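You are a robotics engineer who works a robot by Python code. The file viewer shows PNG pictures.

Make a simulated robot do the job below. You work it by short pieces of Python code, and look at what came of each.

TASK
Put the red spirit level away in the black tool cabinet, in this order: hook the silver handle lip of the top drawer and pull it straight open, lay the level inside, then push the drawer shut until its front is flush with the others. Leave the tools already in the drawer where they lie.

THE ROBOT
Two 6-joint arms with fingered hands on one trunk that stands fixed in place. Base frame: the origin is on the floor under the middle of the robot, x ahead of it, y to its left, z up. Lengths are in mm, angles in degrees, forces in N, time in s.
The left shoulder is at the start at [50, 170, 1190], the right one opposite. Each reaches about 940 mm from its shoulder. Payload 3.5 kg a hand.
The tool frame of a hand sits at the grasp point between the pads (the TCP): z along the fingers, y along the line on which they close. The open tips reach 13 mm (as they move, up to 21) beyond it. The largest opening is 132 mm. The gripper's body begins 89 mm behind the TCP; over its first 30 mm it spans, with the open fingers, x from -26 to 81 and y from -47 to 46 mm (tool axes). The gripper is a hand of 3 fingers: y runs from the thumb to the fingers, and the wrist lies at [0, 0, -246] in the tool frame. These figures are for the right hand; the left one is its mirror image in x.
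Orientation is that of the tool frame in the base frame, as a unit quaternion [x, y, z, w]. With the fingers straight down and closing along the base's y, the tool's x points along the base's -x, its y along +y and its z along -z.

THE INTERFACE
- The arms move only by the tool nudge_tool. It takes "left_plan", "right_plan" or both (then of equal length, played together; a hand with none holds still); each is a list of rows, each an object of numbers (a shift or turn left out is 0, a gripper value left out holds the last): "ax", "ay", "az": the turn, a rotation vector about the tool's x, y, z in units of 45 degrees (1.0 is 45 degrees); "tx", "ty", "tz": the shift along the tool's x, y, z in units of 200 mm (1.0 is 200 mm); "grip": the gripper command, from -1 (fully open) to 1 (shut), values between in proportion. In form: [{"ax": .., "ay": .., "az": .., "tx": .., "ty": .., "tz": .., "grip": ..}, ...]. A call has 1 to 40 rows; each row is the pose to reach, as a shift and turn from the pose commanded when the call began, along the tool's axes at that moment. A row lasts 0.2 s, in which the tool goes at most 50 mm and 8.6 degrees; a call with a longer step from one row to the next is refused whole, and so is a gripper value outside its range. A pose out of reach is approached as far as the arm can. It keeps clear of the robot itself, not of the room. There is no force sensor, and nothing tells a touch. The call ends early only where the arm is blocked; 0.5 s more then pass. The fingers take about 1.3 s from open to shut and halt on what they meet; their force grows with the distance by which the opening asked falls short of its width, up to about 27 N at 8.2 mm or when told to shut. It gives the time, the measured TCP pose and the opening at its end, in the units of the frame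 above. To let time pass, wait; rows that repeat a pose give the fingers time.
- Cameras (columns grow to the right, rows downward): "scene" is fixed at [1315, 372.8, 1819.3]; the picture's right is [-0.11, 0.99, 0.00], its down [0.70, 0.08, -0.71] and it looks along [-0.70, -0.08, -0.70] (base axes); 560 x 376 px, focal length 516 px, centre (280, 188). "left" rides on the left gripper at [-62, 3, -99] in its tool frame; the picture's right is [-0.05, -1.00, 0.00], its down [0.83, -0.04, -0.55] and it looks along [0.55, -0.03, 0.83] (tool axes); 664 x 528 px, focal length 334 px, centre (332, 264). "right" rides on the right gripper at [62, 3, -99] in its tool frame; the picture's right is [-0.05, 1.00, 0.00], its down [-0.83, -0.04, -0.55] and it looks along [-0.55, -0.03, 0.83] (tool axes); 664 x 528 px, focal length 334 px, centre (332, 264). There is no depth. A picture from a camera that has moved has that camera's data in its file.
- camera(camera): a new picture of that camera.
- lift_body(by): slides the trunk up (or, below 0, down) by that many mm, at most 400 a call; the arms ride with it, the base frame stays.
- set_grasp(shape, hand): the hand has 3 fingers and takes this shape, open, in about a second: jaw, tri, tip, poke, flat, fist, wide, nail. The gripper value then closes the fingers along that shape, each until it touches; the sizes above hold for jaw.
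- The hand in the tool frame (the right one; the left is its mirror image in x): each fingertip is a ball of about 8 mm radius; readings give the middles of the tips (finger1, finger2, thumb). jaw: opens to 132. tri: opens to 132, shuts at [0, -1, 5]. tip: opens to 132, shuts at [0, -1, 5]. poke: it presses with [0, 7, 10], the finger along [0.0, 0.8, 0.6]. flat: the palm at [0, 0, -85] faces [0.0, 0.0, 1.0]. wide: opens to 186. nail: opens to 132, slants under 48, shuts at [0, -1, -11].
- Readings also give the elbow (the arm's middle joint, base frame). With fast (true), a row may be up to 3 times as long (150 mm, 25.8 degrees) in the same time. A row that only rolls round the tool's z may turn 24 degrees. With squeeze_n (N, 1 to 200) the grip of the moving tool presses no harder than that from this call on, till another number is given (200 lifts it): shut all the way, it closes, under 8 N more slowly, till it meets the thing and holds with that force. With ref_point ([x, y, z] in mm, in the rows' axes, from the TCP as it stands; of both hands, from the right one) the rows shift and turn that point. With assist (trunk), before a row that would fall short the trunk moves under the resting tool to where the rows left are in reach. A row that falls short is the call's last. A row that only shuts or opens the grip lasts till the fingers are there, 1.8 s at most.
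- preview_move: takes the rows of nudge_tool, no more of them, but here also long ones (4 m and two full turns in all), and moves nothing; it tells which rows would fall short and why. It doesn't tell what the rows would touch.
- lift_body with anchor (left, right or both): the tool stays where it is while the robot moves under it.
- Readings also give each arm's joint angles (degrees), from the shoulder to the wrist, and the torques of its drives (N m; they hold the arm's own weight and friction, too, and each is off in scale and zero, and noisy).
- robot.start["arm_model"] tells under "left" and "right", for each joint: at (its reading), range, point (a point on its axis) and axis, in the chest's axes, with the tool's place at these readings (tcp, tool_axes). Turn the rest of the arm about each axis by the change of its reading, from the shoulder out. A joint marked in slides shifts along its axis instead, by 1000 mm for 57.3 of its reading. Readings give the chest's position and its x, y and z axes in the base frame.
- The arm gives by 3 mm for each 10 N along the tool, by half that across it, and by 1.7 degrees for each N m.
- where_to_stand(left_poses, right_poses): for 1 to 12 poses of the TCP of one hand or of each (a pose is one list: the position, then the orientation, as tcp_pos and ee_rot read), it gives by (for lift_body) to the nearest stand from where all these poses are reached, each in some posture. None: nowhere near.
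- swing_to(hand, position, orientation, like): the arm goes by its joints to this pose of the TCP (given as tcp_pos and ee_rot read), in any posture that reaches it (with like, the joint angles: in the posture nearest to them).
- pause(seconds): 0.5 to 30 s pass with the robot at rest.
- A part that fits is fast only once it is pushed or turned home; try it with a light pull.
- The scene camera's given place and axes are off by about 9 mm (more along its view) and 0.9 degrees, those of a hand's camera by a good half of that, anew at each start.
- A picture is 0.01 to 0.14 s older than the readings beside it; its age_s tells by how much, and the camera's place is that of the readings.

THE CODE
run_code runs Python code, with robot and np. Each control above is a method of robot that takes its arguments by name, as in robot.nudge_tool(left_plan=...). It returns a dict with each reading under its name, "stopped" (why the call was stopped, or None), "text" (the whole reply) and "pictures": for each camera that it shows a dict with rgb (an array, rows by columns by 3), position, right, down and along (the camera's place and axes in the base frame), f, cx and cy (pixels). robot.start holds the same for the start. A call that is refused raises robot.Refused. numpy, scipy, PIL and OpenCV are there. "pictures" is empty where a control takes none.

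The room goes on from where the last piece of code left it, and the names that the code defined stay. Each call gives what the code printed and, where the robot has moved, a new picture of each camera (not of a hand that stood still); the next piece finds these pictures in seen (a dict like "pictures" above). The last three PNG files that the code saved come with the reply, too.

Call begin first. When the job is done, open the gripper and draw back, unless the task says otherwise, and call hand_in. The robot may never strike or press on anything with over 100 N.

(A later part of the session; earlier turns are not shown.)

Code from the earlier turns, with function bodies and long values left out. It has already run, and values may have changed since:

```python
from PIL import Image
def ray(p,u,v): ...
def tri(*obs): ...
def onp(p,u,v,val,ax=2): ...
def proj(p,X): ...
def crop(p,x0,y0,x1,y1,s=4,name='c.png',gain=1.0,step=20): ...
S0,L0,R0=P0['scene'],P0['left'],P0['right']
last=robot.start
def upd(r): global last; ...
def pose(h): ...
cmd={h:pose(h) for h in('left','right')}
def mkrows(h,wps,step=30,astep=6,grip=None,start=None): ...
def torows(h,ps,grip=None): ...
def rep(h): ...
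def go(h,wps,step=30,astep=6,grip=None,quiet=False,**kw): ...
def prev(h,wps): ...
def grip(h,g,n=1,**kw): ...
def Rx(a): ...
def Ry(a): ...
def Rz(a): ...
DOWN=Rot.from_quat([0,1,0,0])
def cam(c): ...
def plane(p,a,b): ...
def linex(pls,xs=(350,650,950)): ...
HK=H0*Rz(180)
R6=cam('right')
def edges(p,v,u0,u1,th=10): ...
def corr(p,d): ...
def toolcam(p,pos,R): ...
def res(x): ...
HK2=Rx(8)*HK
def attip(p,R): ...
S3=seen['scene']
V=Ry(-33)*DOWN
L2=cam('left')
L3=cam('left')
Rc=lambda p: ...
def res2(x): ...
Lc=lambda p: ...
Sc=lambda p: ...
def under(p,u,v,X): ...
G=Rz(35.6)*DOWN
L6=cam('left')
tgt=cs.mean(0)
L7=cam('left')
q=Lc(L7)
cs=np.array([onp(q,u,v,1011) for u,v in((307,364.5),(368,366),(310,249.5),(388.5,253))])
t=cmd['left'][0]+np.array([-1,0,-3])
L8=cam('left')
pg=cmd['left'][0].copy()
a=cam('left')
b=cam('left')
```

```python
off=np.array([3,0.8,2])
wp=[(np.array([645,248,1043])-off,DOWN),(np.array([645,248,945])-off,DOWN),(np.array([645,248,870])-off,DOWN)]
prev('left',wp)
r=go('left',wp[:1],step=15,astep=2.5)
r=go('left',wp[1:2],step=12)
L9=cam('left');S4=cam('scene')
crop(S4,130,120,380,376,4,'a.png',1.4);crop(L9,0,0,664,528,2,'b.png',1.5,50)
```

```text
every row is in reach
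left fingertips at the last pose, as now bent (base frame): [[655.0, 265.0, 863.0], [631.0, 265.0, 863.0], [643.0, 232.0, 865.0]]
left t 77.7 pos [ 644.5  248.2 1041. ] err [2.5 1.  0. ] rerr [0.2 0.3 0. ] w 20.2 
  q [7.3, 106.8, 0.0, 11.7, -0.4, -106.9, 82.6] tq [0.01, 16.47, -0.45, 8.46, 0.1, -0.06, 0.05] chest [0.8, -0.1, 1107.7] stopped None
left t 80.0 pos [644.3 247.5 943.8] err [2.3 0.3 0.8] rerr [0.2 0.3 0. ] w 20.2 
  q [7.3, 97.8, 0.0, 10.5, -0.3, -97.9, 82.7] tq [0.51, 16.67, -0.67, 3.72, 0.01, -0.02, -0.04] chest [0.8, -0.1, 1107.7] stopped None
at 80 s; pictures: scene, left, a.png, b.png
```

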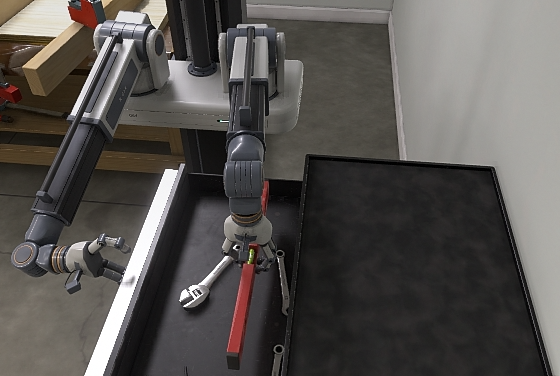

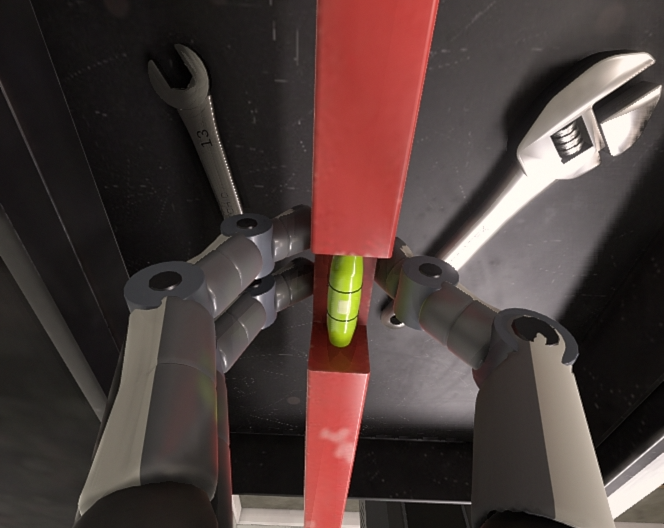

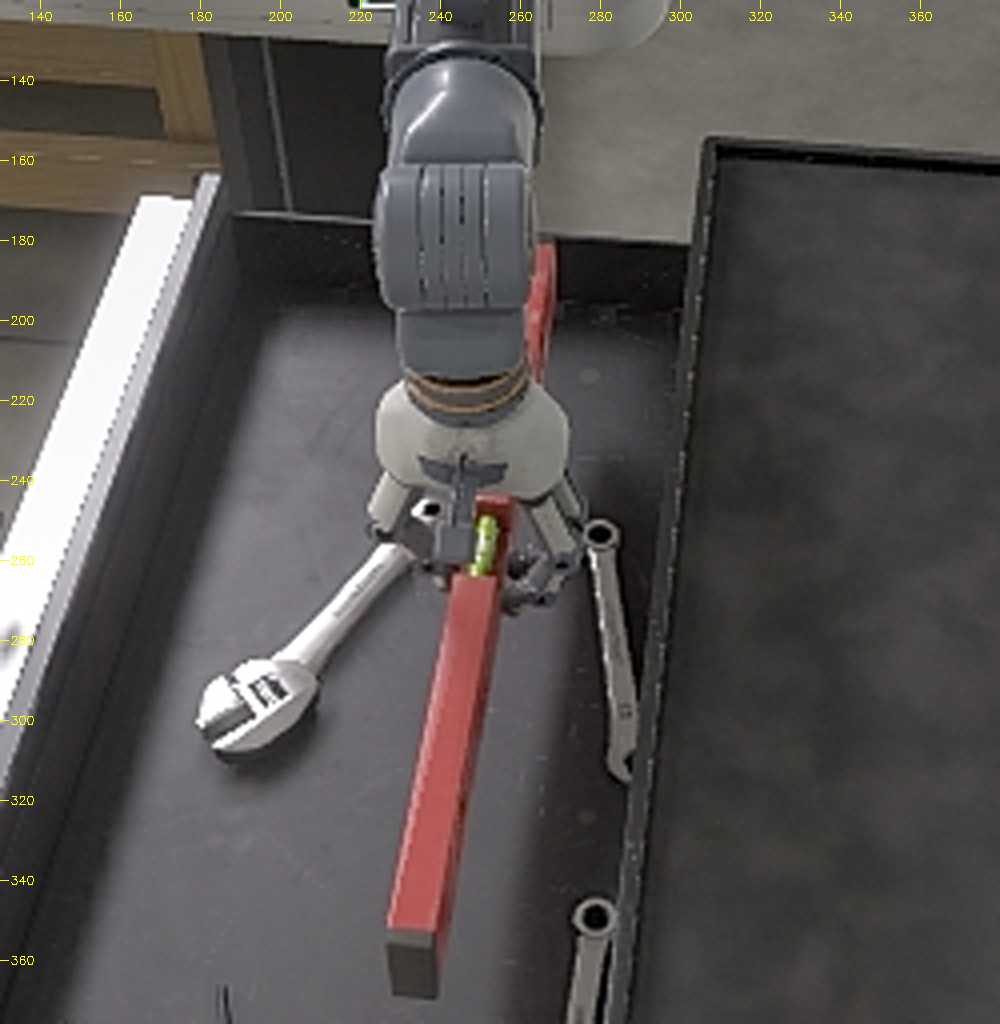

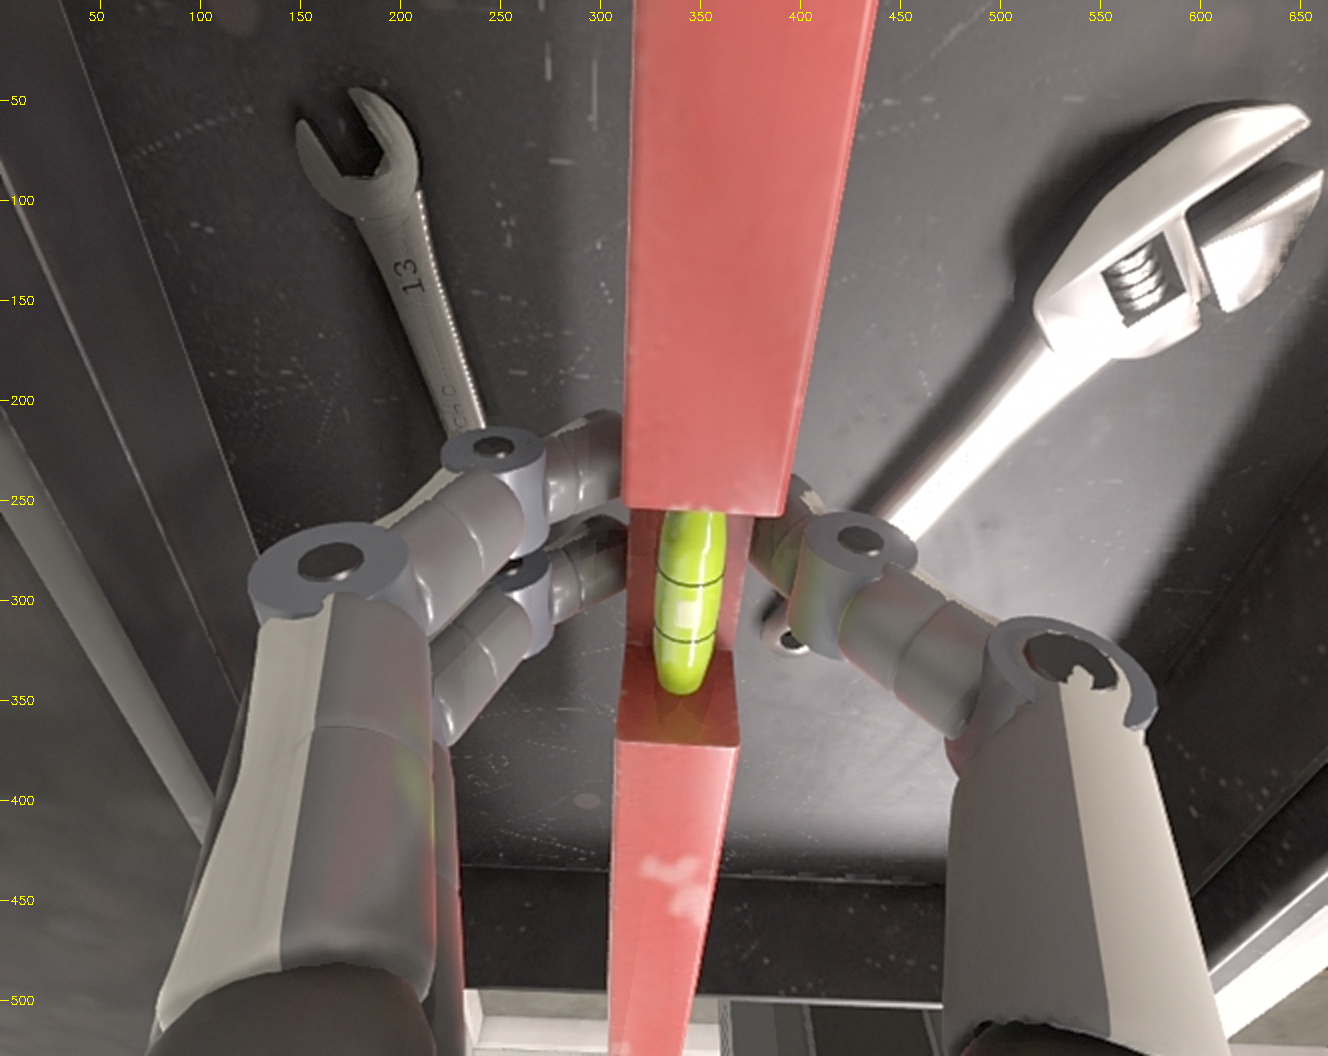

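```python
print('spot',tri((Lc(L9),293,400),(Lc(L3),273.5,481),(Lc(L2),406.5,473),(Sc(S3),278,214)))
print('wr',tri((Lc(L9),395.5,320),(Lc(L3),338.5,395.5),(Lc(L2),473.5,388)))
print('far end',onp(Sc(S4),227.5,353.5,944+28),onp(Sc(S4),239,354,944+28))
ims=[]
for z in(895,882,878,875):
    r=go('left',[(np.array([645,249,z])-off,DOWN)],step=8 if z>890 else 3);ims.append(cam('left')['rgb'][:,180:500])
Image.fromarray(np.hstack(ims)).save('a.png')
crop(cam('scene'),180,180,330,376,5,'b.png',1.4)
```

```text
spot (array([411.2, 279.6, 848.9]), array([0.2, 0.2, 0.7, 0.7]))
wr (array([535.2, 198.1, 857.5]), array([0.5, 0.6, 0.3]))
far end [865.  238.6 972. ] [863.8 259.  972. ]
left t 81.9 pos [644.9 249.4 893.9] err [2.9 1.2 0.9] rerr [0.2 0.3 0. ] w 20.2 
  q [7.4, 93.1, 0.0, 10.3, -0.3, -93.3, 82.7] tq [0.26, 16.2, -0.47, 1.59, 0.02, 0.08, 0.01] chest [0.8, -0.1, 1107.7] stopped None
left t 83.4 pos [643.  248.9 880.4] err [1.  0.7 0.4] rerr [0.2 0.3 0. ] w 20.2 
  q [7.5, 91.8, 0.0, 10.2, -0.3, -92.0, 82.6] tq [0.43, 16.06, -0.48, 0.81, 0.05, 0.06, -0.02] chest [0.8, -0.1, 1107.7] stopped None
left t 84.1 pos [643.  250.3 874.9] err [ 1.   2.1 -1.1] rerr [0.2 0.3 0. ] w 20.2 
  q [7.5, 91.4, 0.0, 10.2, -0.3, -91.5, 82.6] tq [-0.27, 15.94, -0.58, 0.65, 0.04, 0.06, 0.02] chest [0.8, -0.2, 1107.7] stopped None
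left t 84.8 pos [642.8 249.9 874.5] err [0.8 1.7 1.5] rerr [0.2 0.2 0. ] w 20.2 
  q [7.5, 91.2, 0.0, 10.2, -0.4, -91.3, 82.6] tq [0.37, 12.94, -0.63, 1.66, -0.14, 0.07, 0.02] chest [0.4, -0.3, 1107.8] stopped None
at 85 s; pictures: scene, left, a.png, b.png
```

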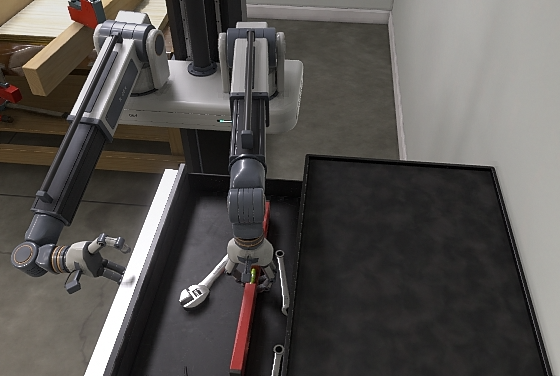

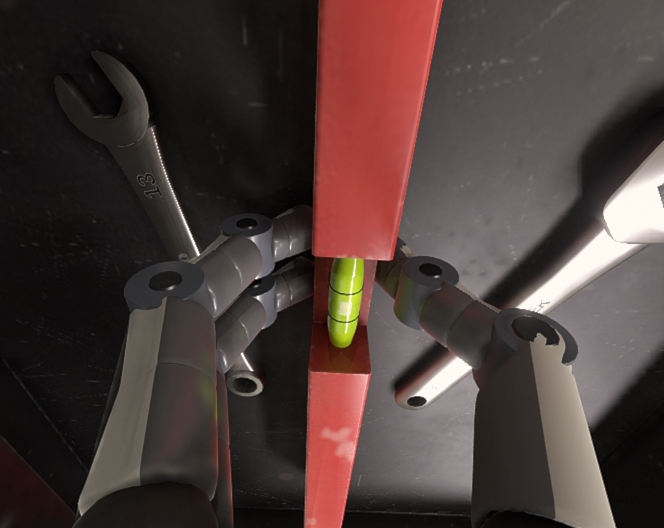

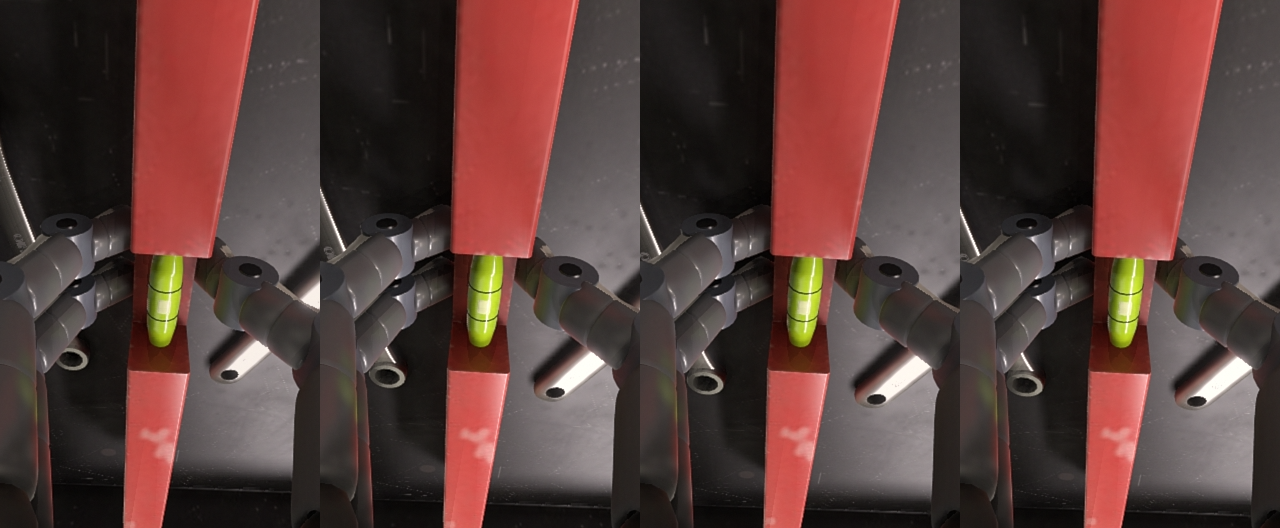

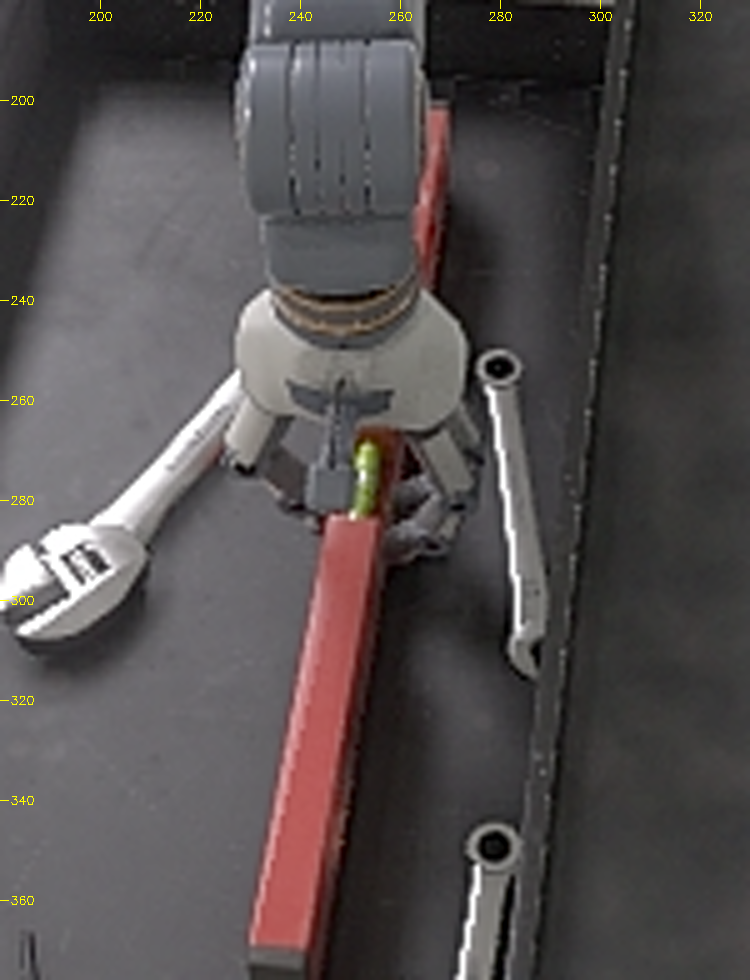

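```python
r=upd(robot.nudge_tool(left_plan=[{'grip':g} for g in(0.85,0.75,0.68,0.6,0.5,0.4,0.3,0.22,0.22)]));rep('left');print(last['left_fingertips'])
a=cam('left')
r=go('left',[(np.array([645,249,930])-off,DOWN)],step=8);b=cam('left')
Image.fromarray(np.hstack([a['rgb'],b['rgb']])).save('a.png')
```

```text
left t 88.0 pos [643.5 248.2 872.2] err [ 1.5  0.  -0.8] rerr [0.2 0.3 0. ] w 51.9 
  q [7.5, 91.1, 0.0, 10.2, -0.3, -91.3, 82.6] tq [0.4, 13.68, -0.26, 0.75, 0.01, -0.02, -0.05] chest [0.5, -0.2, 1107.7] stopped None
[[-11.6, 32.9, 5.0], [11.3, 33.2, 4.4], [0.4, -34.1, 3.8]]
left t 89.9 pos [644.1 246.7 928.9] err [ 2.1 -1.5  0.9] rerr [0.2 0.3 0. ] w 51.9 
  q [7.3, 96.4, 0.0, 10.5, -0.3, -96.6, 82.8] tq [0.47, 14.36, -0.59, 2.19, 0.0, -0.07, -0.06] chest [0.5, -0.3, 1107.7] stopped None
at 90 s; pictures: scene, left, a.png
```

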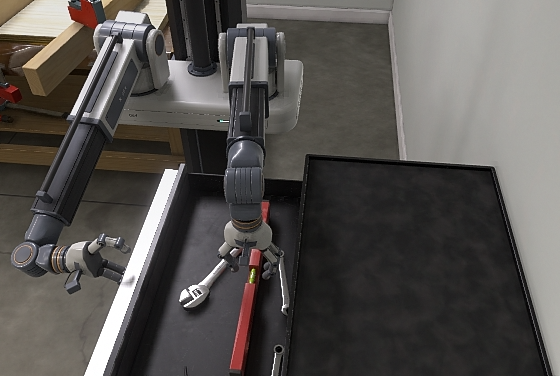

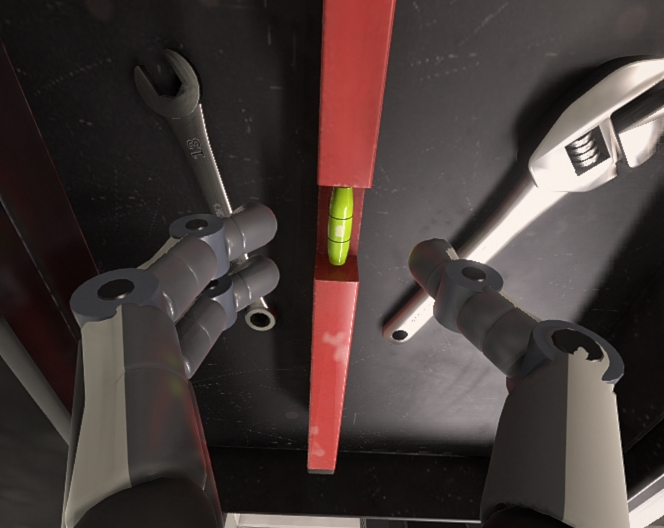

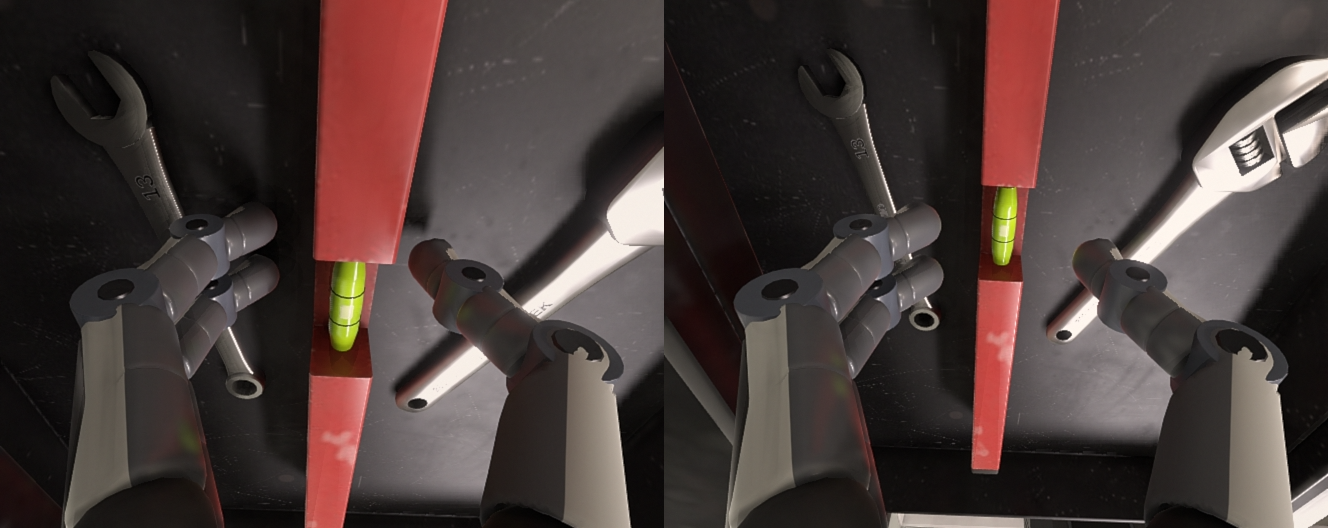

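```python
r=go('left',[(np.array([645,249,1060])-off,DOWN)],step=25)
r=go('left',[(np.array([718.5,218.2,1171.8])-off,V)],grip=-1)
L10=cam('left')
Image.fromarray(np.hstack([L3['rgb'][:,170:570],L10['rgb'][:,170:570]])).resize((1600,1056),Image.LANCZOS).save('a.png')
```

```text
left t 92.1 pos [ 642.8  247.6 1057.2] err [ 0.8 -0.6 -0.8] rerr [0.2 0.3 0. ] w 51.9 
  q [7.4, 108.2, 0.0, 12.0, -0.3, -108.3, 82.6] tq [0.3, 13.94, -0.52, 7.24, 0.0, 0.01, -0.02] chest [0.5, -0.2, 1107.7] stopped None
left t 94.6 pos [ 714.3  217.1 1168.9] err [-1.2 -0.3 -0.9] rerr [ 0.   0.1 -0.1] w 131.3 
  q [5.1, 116.7, 0.0, 10.0, 2.8, -83.9, 85.3] tq [0.32, 12.6, -0.62, 10.16, 0.1, 0.58, -0.04] chest [0.5, -0.3, 1107.7] stopped None
at 95 s; pictures: scene, left, a.png
```

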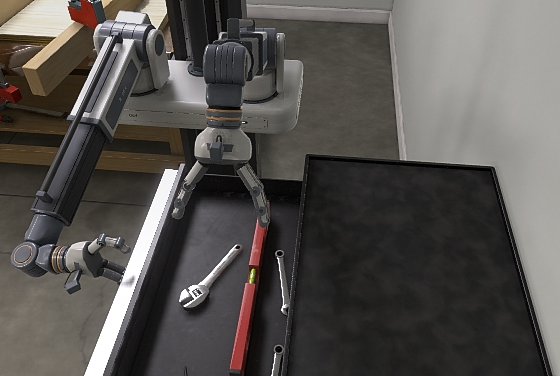

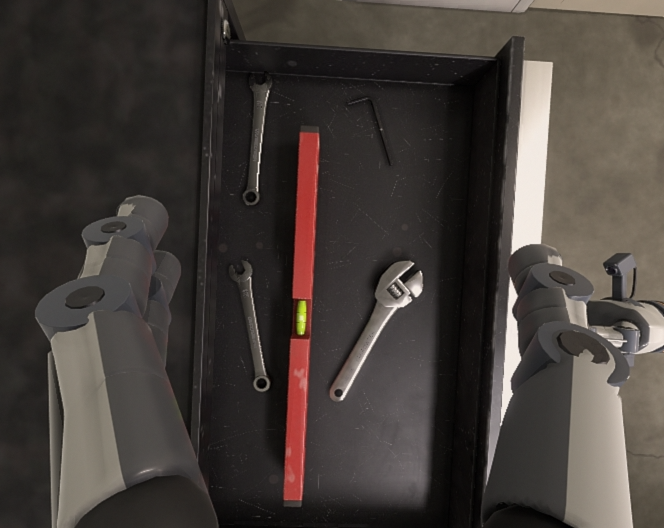

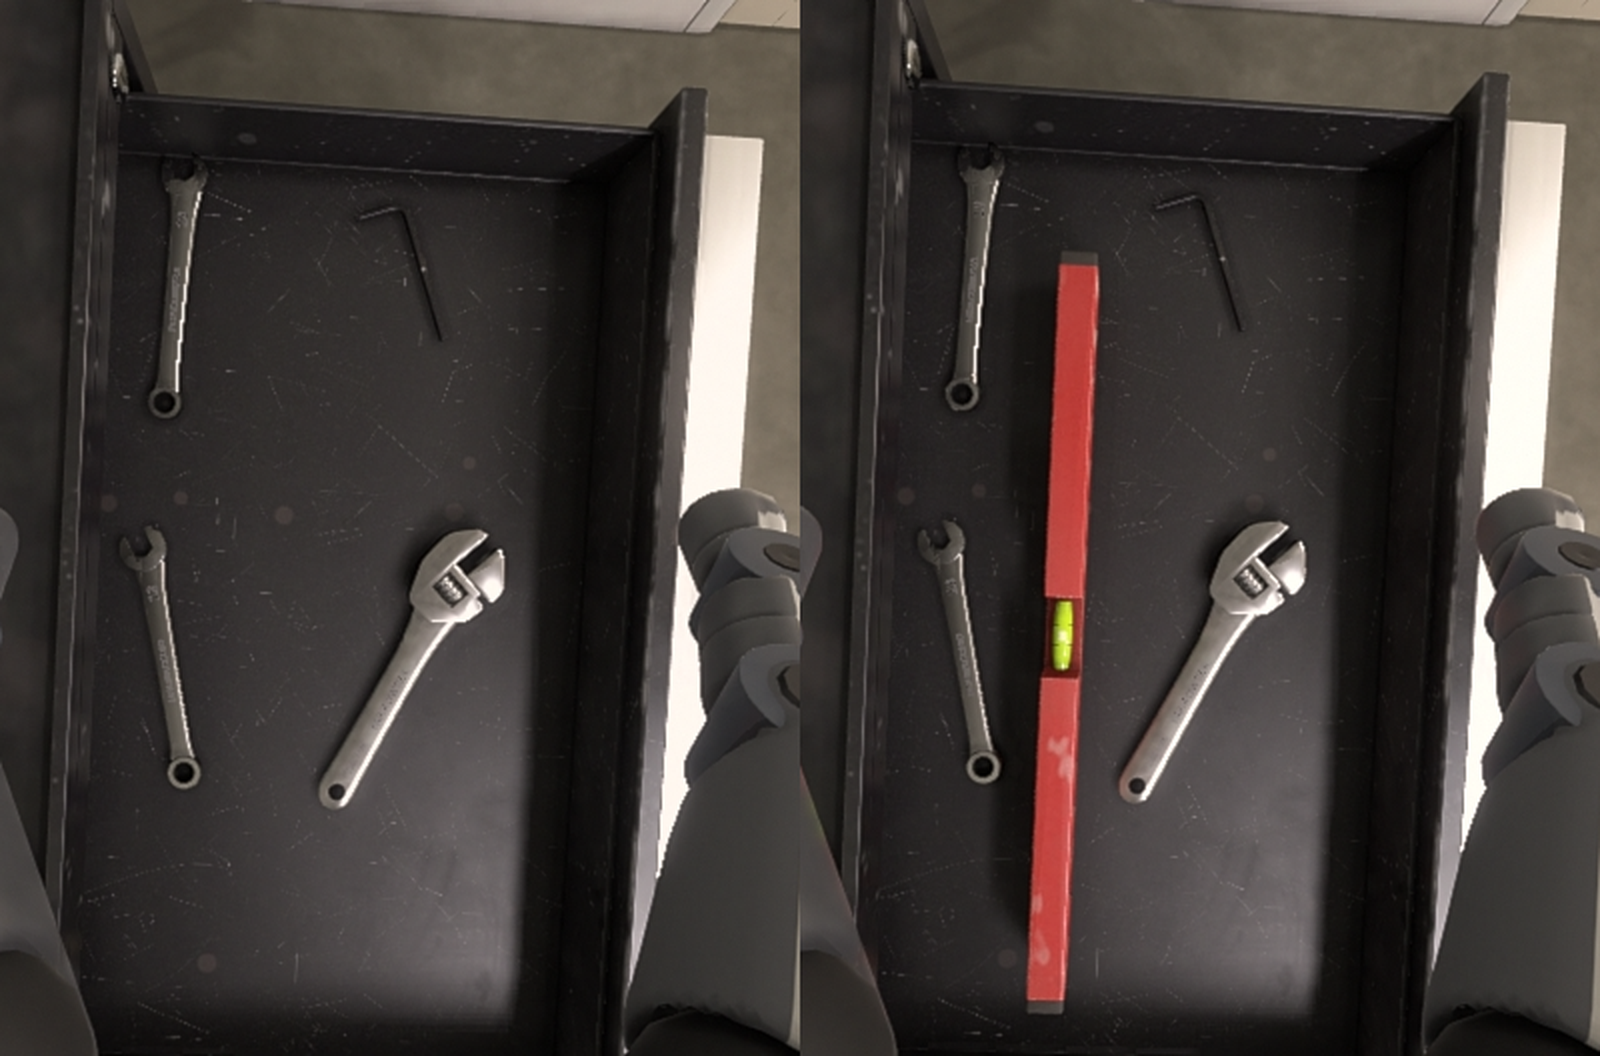

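```python
def lipy():
    p=Lc(cam('left'));return p
r=go('right',[attip([650,25,909],HK2)],step=3);print(last['right_fingertips'])
a=cam('left')
r=go('right',[attip([650,110,909],HK2)],step=6);print(last['right_fingertips'])
b=cam('left')
Image.fromarray(np.hstack([a['rgb'],b['rgb']])).save('a.png')
```

```text
right t 97.1 pos [653.   26.1 938.6] err [ 3.  -5.2 -1.8] rerr [ 0.1 -0.2 -0.2] w 41.1 
  q [4.5, 71.4, 0.0, 12.5, 96.3, -96.8, 71.9] tq [-4.13, 19.47, -0.95, -5.67, 0.79, -0.26, 0.25] chest [2.2, -0.3, 1109.0] stopped None
[[12.2, 29.9, -10.8], [-12.1, 28.8, -10.5], [0.5, -29.6, -11.9]]
right t 100.7 pos [654.2 112.8 939.9] err [ 4.2 -3.5 -0.5] rerr [ 0.  -0.2 -0.1] w 43.2 
  q [-3.7, 71.5, 0.0, 12.4, 98.8, -89.0, 71.0] tq [-3.05, 19.78, -0.73, -5.04, 0.83, -0.47, 0.2] chest [2.2, -0.0, 1109.0] stopped None
[[11.6, 30.2, -10.7], [-12.3, 29.6, -11.5], [0.5, -29.6, -11.9]]
at 101 s; pictures: scene, right, a.png
```

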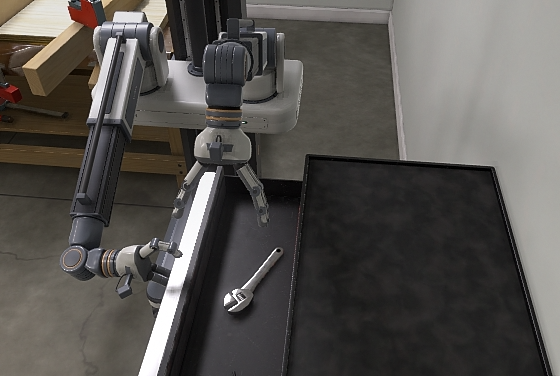

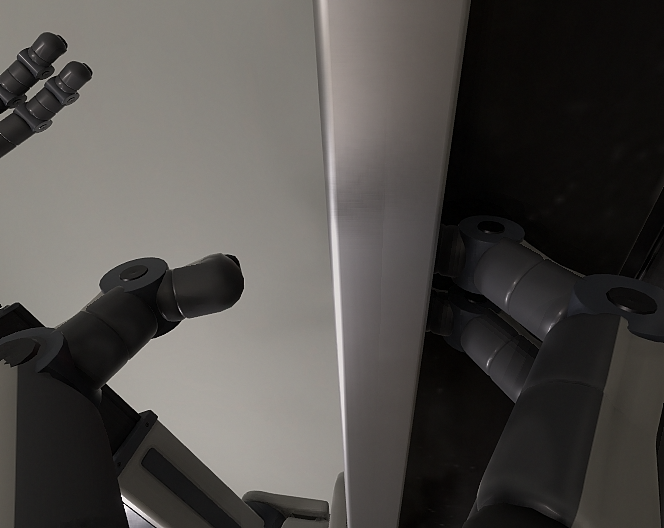

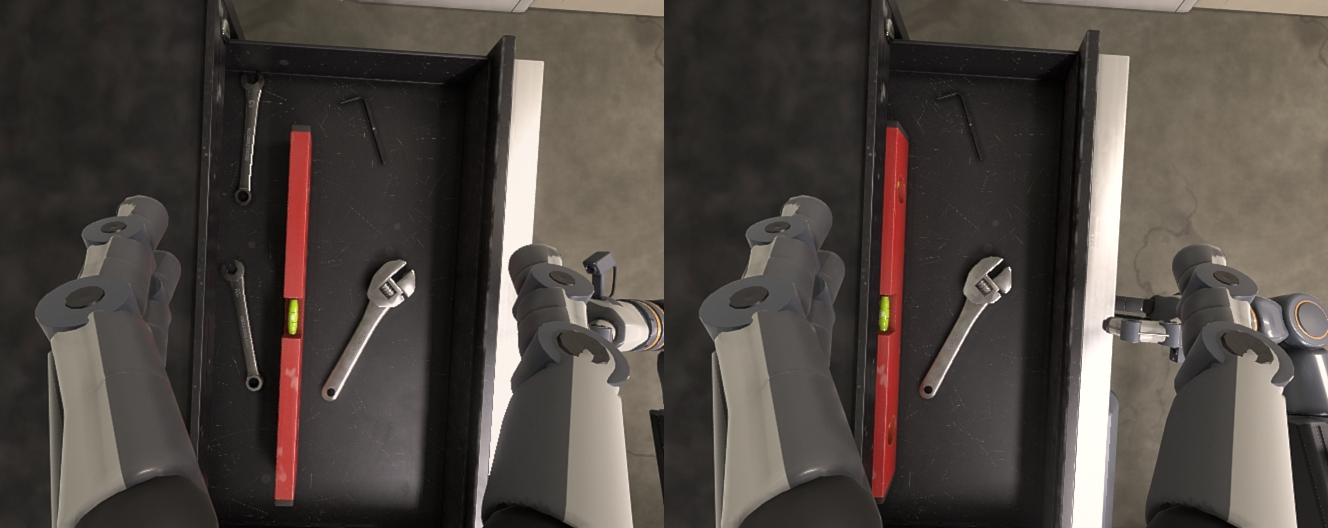

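```python
for y in(160,225,292):
    r=go('right',[attip([650,y,909],HK2)],step=6)
    if abs(pose('right')[0][1]-cmd['right'][0][1])>8:break
print(last['right_fingertips'])
a=cam('left');crop(a,150,0,450,528,2,'a.png',1.5)
```

```text
right t 102.9 pos [652.5 162.5 939.1] err [ 2.5 -3.8 -1.3] rerr [ 0.  -0.1  0.1] w 42.2 
  q [-8.4, 71.6, 0.0, 12.7, 100.3, -84.8, 70.3] tq [-2.45, 20.14, -0.31, -4.23, 0.77, -0.29, 0.21] chest [2.2, 0.1, 1109.0] stopped None
right t 105.4 pos [653.4 226.9 939.8] err [ 3.4 -4.4 -0.6] rerr [ 0.1 -0.2 -0. ] w 42.3 
  q [-14.3, 71.9, 0.0, 13.4, 102.3, -79.1, 69.6] tq [-2.27, 21.04, -0.98, -4.22, 0.76, -0.22, 0.21] chest [2.2, 0.2, 1109.0] stopped None
right t 108.2 pos [653.2 293.9 940.7] err [ 3.2 -4.4  0.3] rerr [ 0.  -0.2 -0. ] w 41.8 
  q [-20.1, 72.5, 0.0, 14.5, 104.2, -73.5, 68.8] tq [-4.04, 21.09, -0.68, -5.02, 0.78, -0.83, 0.25] chest [2.0, -0.0, 1108.5] stopped None
[[11.9, 28.9, -11.2], [-11.6, 28.2, -10.6], [0.5, -29.6, -11.9]]
at 108 s; pictures: scene, right, a.png
```

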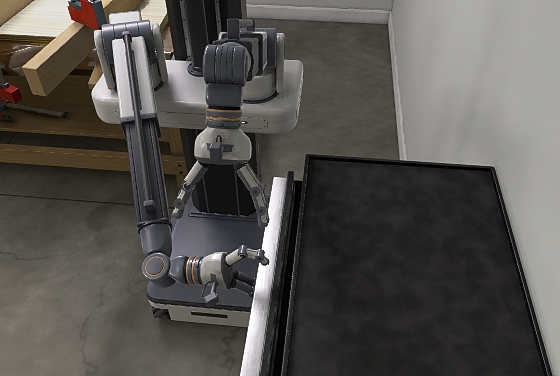

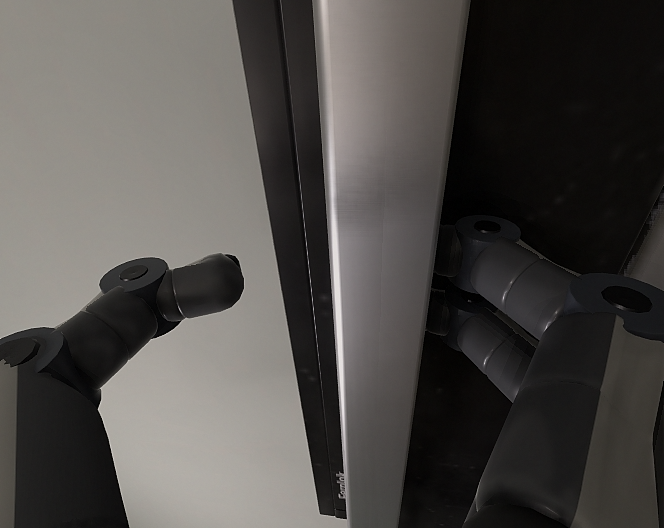

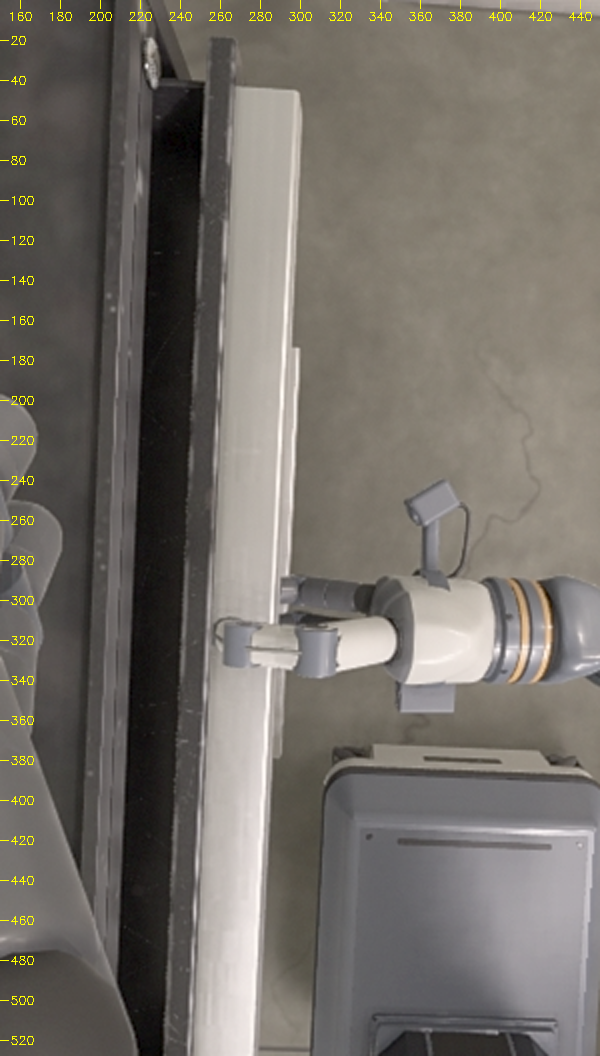

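```python
def lipedge():
    p=cam('left');e=edges(p,100,215,310,12);return [(float(a),b) for a,b in e],p
print(lipedge()[0])
for y in(304,312,318,323,327):
    r=go('right',[attip([650,y,909],HK2)],step=2);e,p=lipedge();print(y,e)
    if last['right_joint torques'][0]<-14:break
crop(p,150,0,450,528,2,'a.png',1.5)
```

```text
[(219.0, -19), (224.1, -35), (250.1, 17), (263.2, 24), (264.9, 50), (295.2, 49), (299.0, -73)]
right t 109.9 pos [653.6 306.4 940.3] err [ 3.6 -3.9 -0.1] rerr [ 0.   0.1 -0.1] w 42.1 
  q [-21.2, 72.6, 0.0, 14.7, 104.5, -72.6, 68.9] tq [-2.49, 22.23, -0.63, -1.75, 0.89, 0.01, 0.16] chest [1.6, -0.1, 1108.5] stopped None
304 [(218.4, 13), (224.2, -46), (238.2, 15), (251.3, 26), (252.9, 47), (283.3, 54), (288.0, -57)]
right t 111.1 pos [653.7 314.8 939.6] err [ 3.7 -3.5 -0.8] rerr [ 0.  -0.1  0.1] w 42.3 
  q [-21.8, 72.7, 0.0, 14.9, 104.8, -72.0, 68.6] tq [-3.29, 21.38, -0.69, -3.82, 0.72, -0.5, 0.19] chest [1.9, -0.1, 1108.5] stopped None
312 [(217.0, 12), (218.9, -14), (224.2, -38), (245.1, 17), (247.0, 56), (277.4, 54), (282.0, -68)]
right t 112.1 pos [652.2 323.4 938.5] err [ 2.2 -0.9 -1.9] rerr [ 0.1 -0.1  0.1] w 46.4 
  q [-22.5, 72.7, 0.0, 15.0, 105.2, -71.5, 68.4] tq [-0.03, 20.6, -0.18, -4.58, 0.78, -0.48, 0.25] chest [1.8, 0.4, 1108.5] stopped None
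318 [(219.0, -20), (234.0, 25), (237.0, 43), (267.9, -53), (272.8, -42), (276.0, -54)]
right t 113.4 pos [653.4 327.1 940. ] err [ 3.4 -2.2 -0.4] rerr [ 0.2 -0.1  0.1] w 41.9 
  q [-22.8, 72.7, 0.0, 15.1, 105.5, -71.2, 68.3] tq [0.51, 20.58, -0.34, -5.28, 0.66, -0.47, 0.27] chest [1.8, 0.4, 1108.5] stopped None
323 [(219.0, -18), (226.0, 34), (256.1, 63), (257.8, -54), (271.0, 42), (273.0, -42), (276.0, -41)]
right t 114.1 pos [653.9 331.1 940.8] err [ 3.9 -2.2  0.4] rerr [ 0.2 -0.1  0.1] w 41.9 
  q [-23.2, 72.8, 0.0, 15.3, 105.6, -70.8, 68.3] tq [0.49, 21.5, -0.87, -5.41, 0.64, -0.36, 0.32] chest [1.8, 0.4, 1108.5] stopped None
327 [(219.0, -16), (225.9, 31), (256.0, 63), (257.9, -58), (271.0, 37), (273.0, -47), (276.0, -45)]
at 114 s; pictures: scene, right, a.png
```

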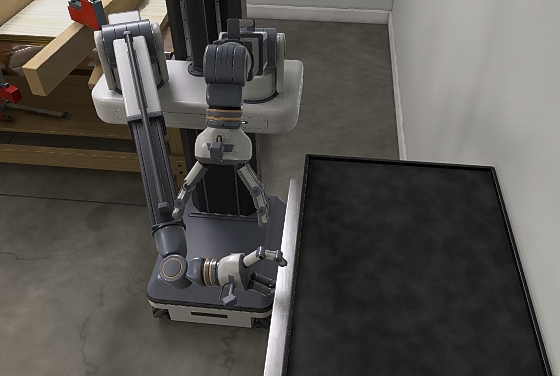

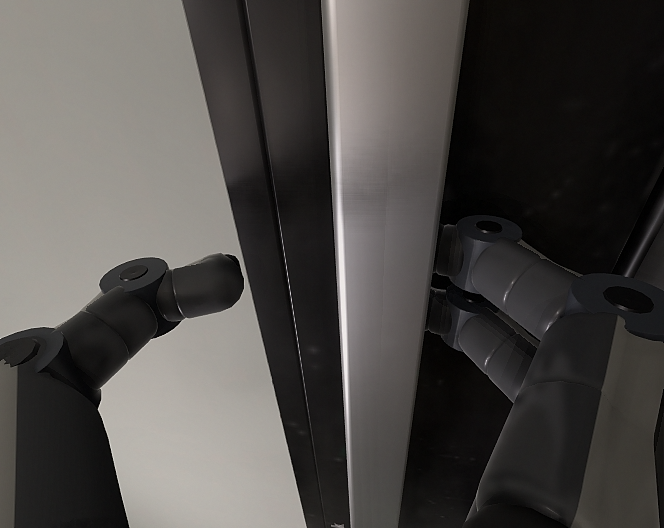

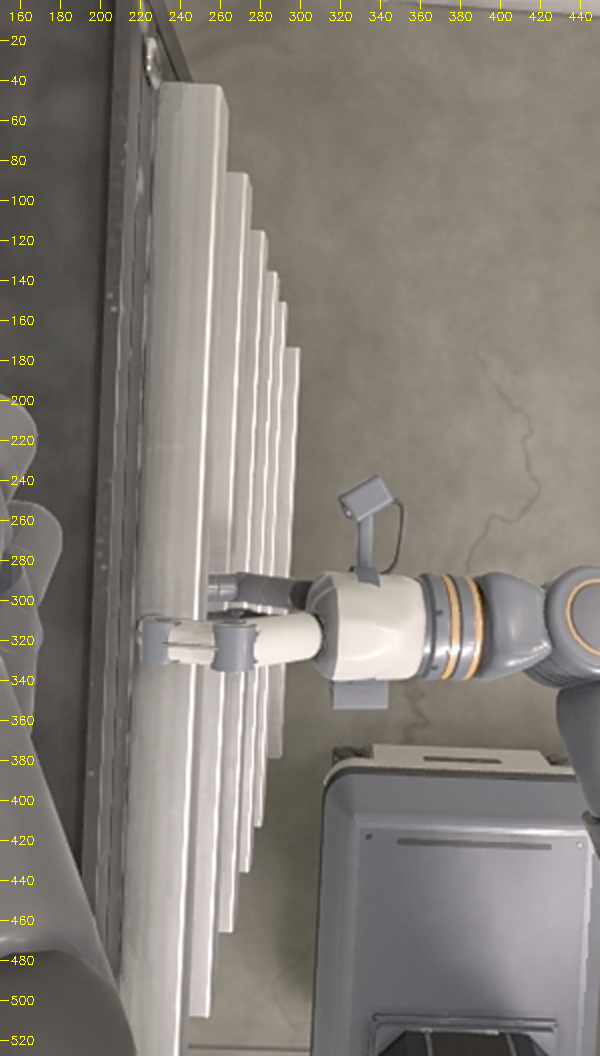

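```python
for y in(330,333):
    r=go('right',[attip([650,y,909],HK2)],step=2);e,p=lipedge();print(y,e)
    if last['right_joint torques'][0]<-4:break
r=go('right',[attip([650,322,909],HK2)],step=4)
r=go('right',[attip([650,321,897],Rx(3)*HK),([650,330,918],HK)],step=4);print(last['right_fingertips']);print(lipedge()[0])
```

```text
right t 114.7 pos [651.5 333.8 941.8] err [ 1.5 -2.5  1.4] rerr [ 0.2 -0.1  0.1] w 41.9 
  q [-23.4, 72.8, 0.0, 15.2, 105.6, -70.7, 68.2] tq [-0.05, 20.2, -0.44, -4.75, 0.79, -0.37, 0.13] chest [1.8, 0.4, 1108.5] stopped None
330 [(219.0, -15), (226.0, 30), (256.0, 59), (257.9, -53), (271.0, 37), (273.0, -42), (276.0, -41)]
right t 116.2 pos [651.2 337.3 942.2] err [ 1.2 -2.   1.8] rerr [ 0.3 -0.2 -0. ] w 43.0 
  q [-23.7, 72.9, 0.0, 15.2, 105.6, -70.3, 68.3] tq [-1.53, 21.37, -0.15, -4.48, 0.74, -0.62, 0.15] chest [1.9, 0.3, 1108.5] stopped None
333 [(218.9, -18), (226.0, 35), (256.1, 63), (257.7, -53), (271.0, 41), (273.0, -42), (276.0, -41)]
right t 117.4 pos [652. 327. 941.] err [ 2.  -1.3  0.6] rerr [ 0.2 -0.1 -0.1] w 42.4 
  q [-22.8, 72.8, 0.0, 15.1, 105.4, -71.1, 68.4] tq [0.72, 20.92, -0.59, -4.6, 0.61, -0.55, 0.18] chest [1.8, 0.4, 1108.5] stopped None
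right t 119.0 pos [650.5 329.  918.7] err [ 0.5 -1.   0.7] rerr [ 0.6 -0.2  0.1] w 42.4 
  q [-22.8, 73.6, 0.0, 14.8, 97.5, -68.5, 71.7] tq [0.23, 20.7, -1.29, -4.72, 0.74, -0.28, 0.19] chest [1.8, 0.4, 1108.5] stopped None
[[12.4, 29.6, -10.6], [-12.1, 30.2, -9.6], [0.5, -29.6, -11.9]]
[(219.0, -15), (226.0, 29), (256.0, 57), (257.8, -50), (271.0, 34), (273.0, -40), (276.0, -38)]
at 119 s; pictures: scene, right
```

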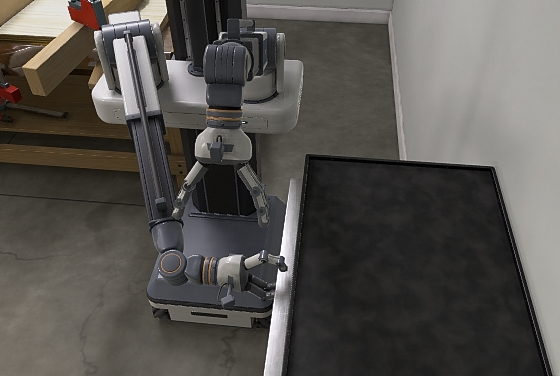

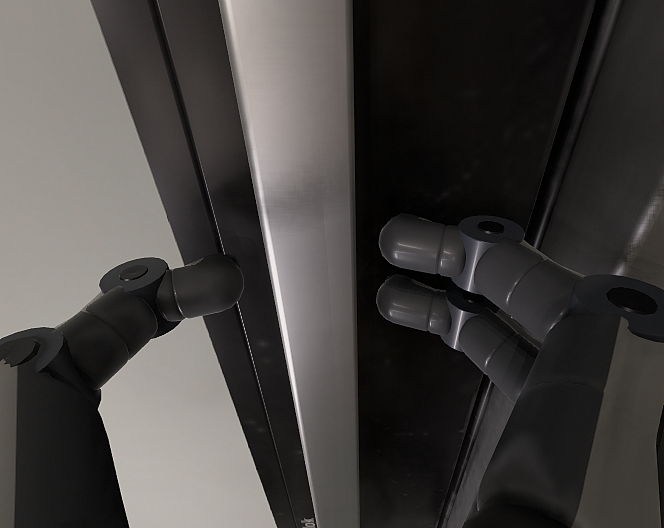

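```python
r=go('right',[([650,285,918],HK)],step=8)
r=go('right',[([650,250,960],HK)],step=20);R8=cam('right')
r=go('right',[([650,120,930],HK)],step=30)
r=upd(robot.set_grasp(shape='jaw',hand='right'));rep('right')
S5=cam('scene')
for v in(200,260,340):print('scene start',[(float(a),b) for a,b in edges(S0,v,255,315,25)],'\n      now  ',[(float(a),b) for a,b in edges(S5,v,255,315,25)])
# lip top-front edges from left camera
p=Lc(cam('left'))
e=edges(cam('left'),200,215,310,15);print([(float(a),b) for a,b in e])
print('lip1',onp(p,257,100,926),'lip2',onp(p,272,100,831))
Image.fromarray(np.hstack([R6['rgb'][:,250:664],R8['rgb'][:,250:664]])).resize((1656,1056),Image.LANCZOS).save('a.png')
Image.fromarray(np.hstack([S0['rgb'][140:376,250:350],S5['rgb'][140:376,250:350]])).resize((800,944),Image.LANCZOS).save('b.png')
```

```text
right t 120.6 pos [650.7 285.  917.1] err [ 0.7  0.  -0.9] rerr [ 0.6 -0.2  0.1] w 42.4 
  q [-19.1, 73.1, 0.0, 14.0, 96.5, -72.0, 71.7] tq [0.35, 19.81, -1.1, -4.22, 0.66, -0.47, 0.2] chest [1.8, 0.2, 1108.5] stopped None
right t 121.5 pos [651.7 249.7 962.2] err [ 1.7 -0.3  2.2] rerr [ 0.3 -0.2  0.1] w 42.4 
  q [-16.1, 76.7, 0.0, 12.7, 94.1, -74.4, 76.0] tq [0.89, 19.66, -0.76, -3.09, 0.75, -0.4, 0.24] chest [1.8, 0.2, 1108.5] stopped None
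right t 123.0 pos [652.3 119.3 929. ] err [ 2.3 -0.7 -1. ] rerr [ 0.5 -0.2  0. ] w 42.4 
  q [-4.1, 73.3, 0.0, 12.1, 91.6, -86.2, 73.1] tq [0.08, 19.93, -0.03, -4.38, 0.77, -0.35, 0.28] chest [1.8, 0.1, 1108.5] stopped None
right t 123.9 pos [654.4 122.2 929.6] err [ 4.4  2.2 -0.4] rerr [ 0.5 -0.2  0. ] w 129.3 
  q [-4.1, 73.4, 0.0, 12.1, 91.5, -86.2, 73.1] tq [0.4, 19.33, -0.54, -4.76, 0.72, -0.4, 0.16] chest [1.8, 0.1, 1108.5] stopped None
scene start [(287.6, 89), (301.0, -81)] 
      now   [(257.0, 31), (287.9, 85), (301.0, -66)]
scene start [(279.0, 169), (294.2, -70)] 
      now   [(279.0, 168), (294.1, -85)]
scene start [(268.1, 135), (285.1, -80), (290.0, -25)] 
      now   [(268.1, 148), (285.1, -85)]
[(221.7, 23), (251.0, 85), (253.1, -91), (266.5, 46), (267.9, -94), (277.7, -101), (284.6, -95), (289.5, -78), (298.7, -91)]
lip1 [882.  305.2 926. ] lip2 [925.8 305.3 831. ]
at 124 s; pictures: scene, right, a.png, b.png
```

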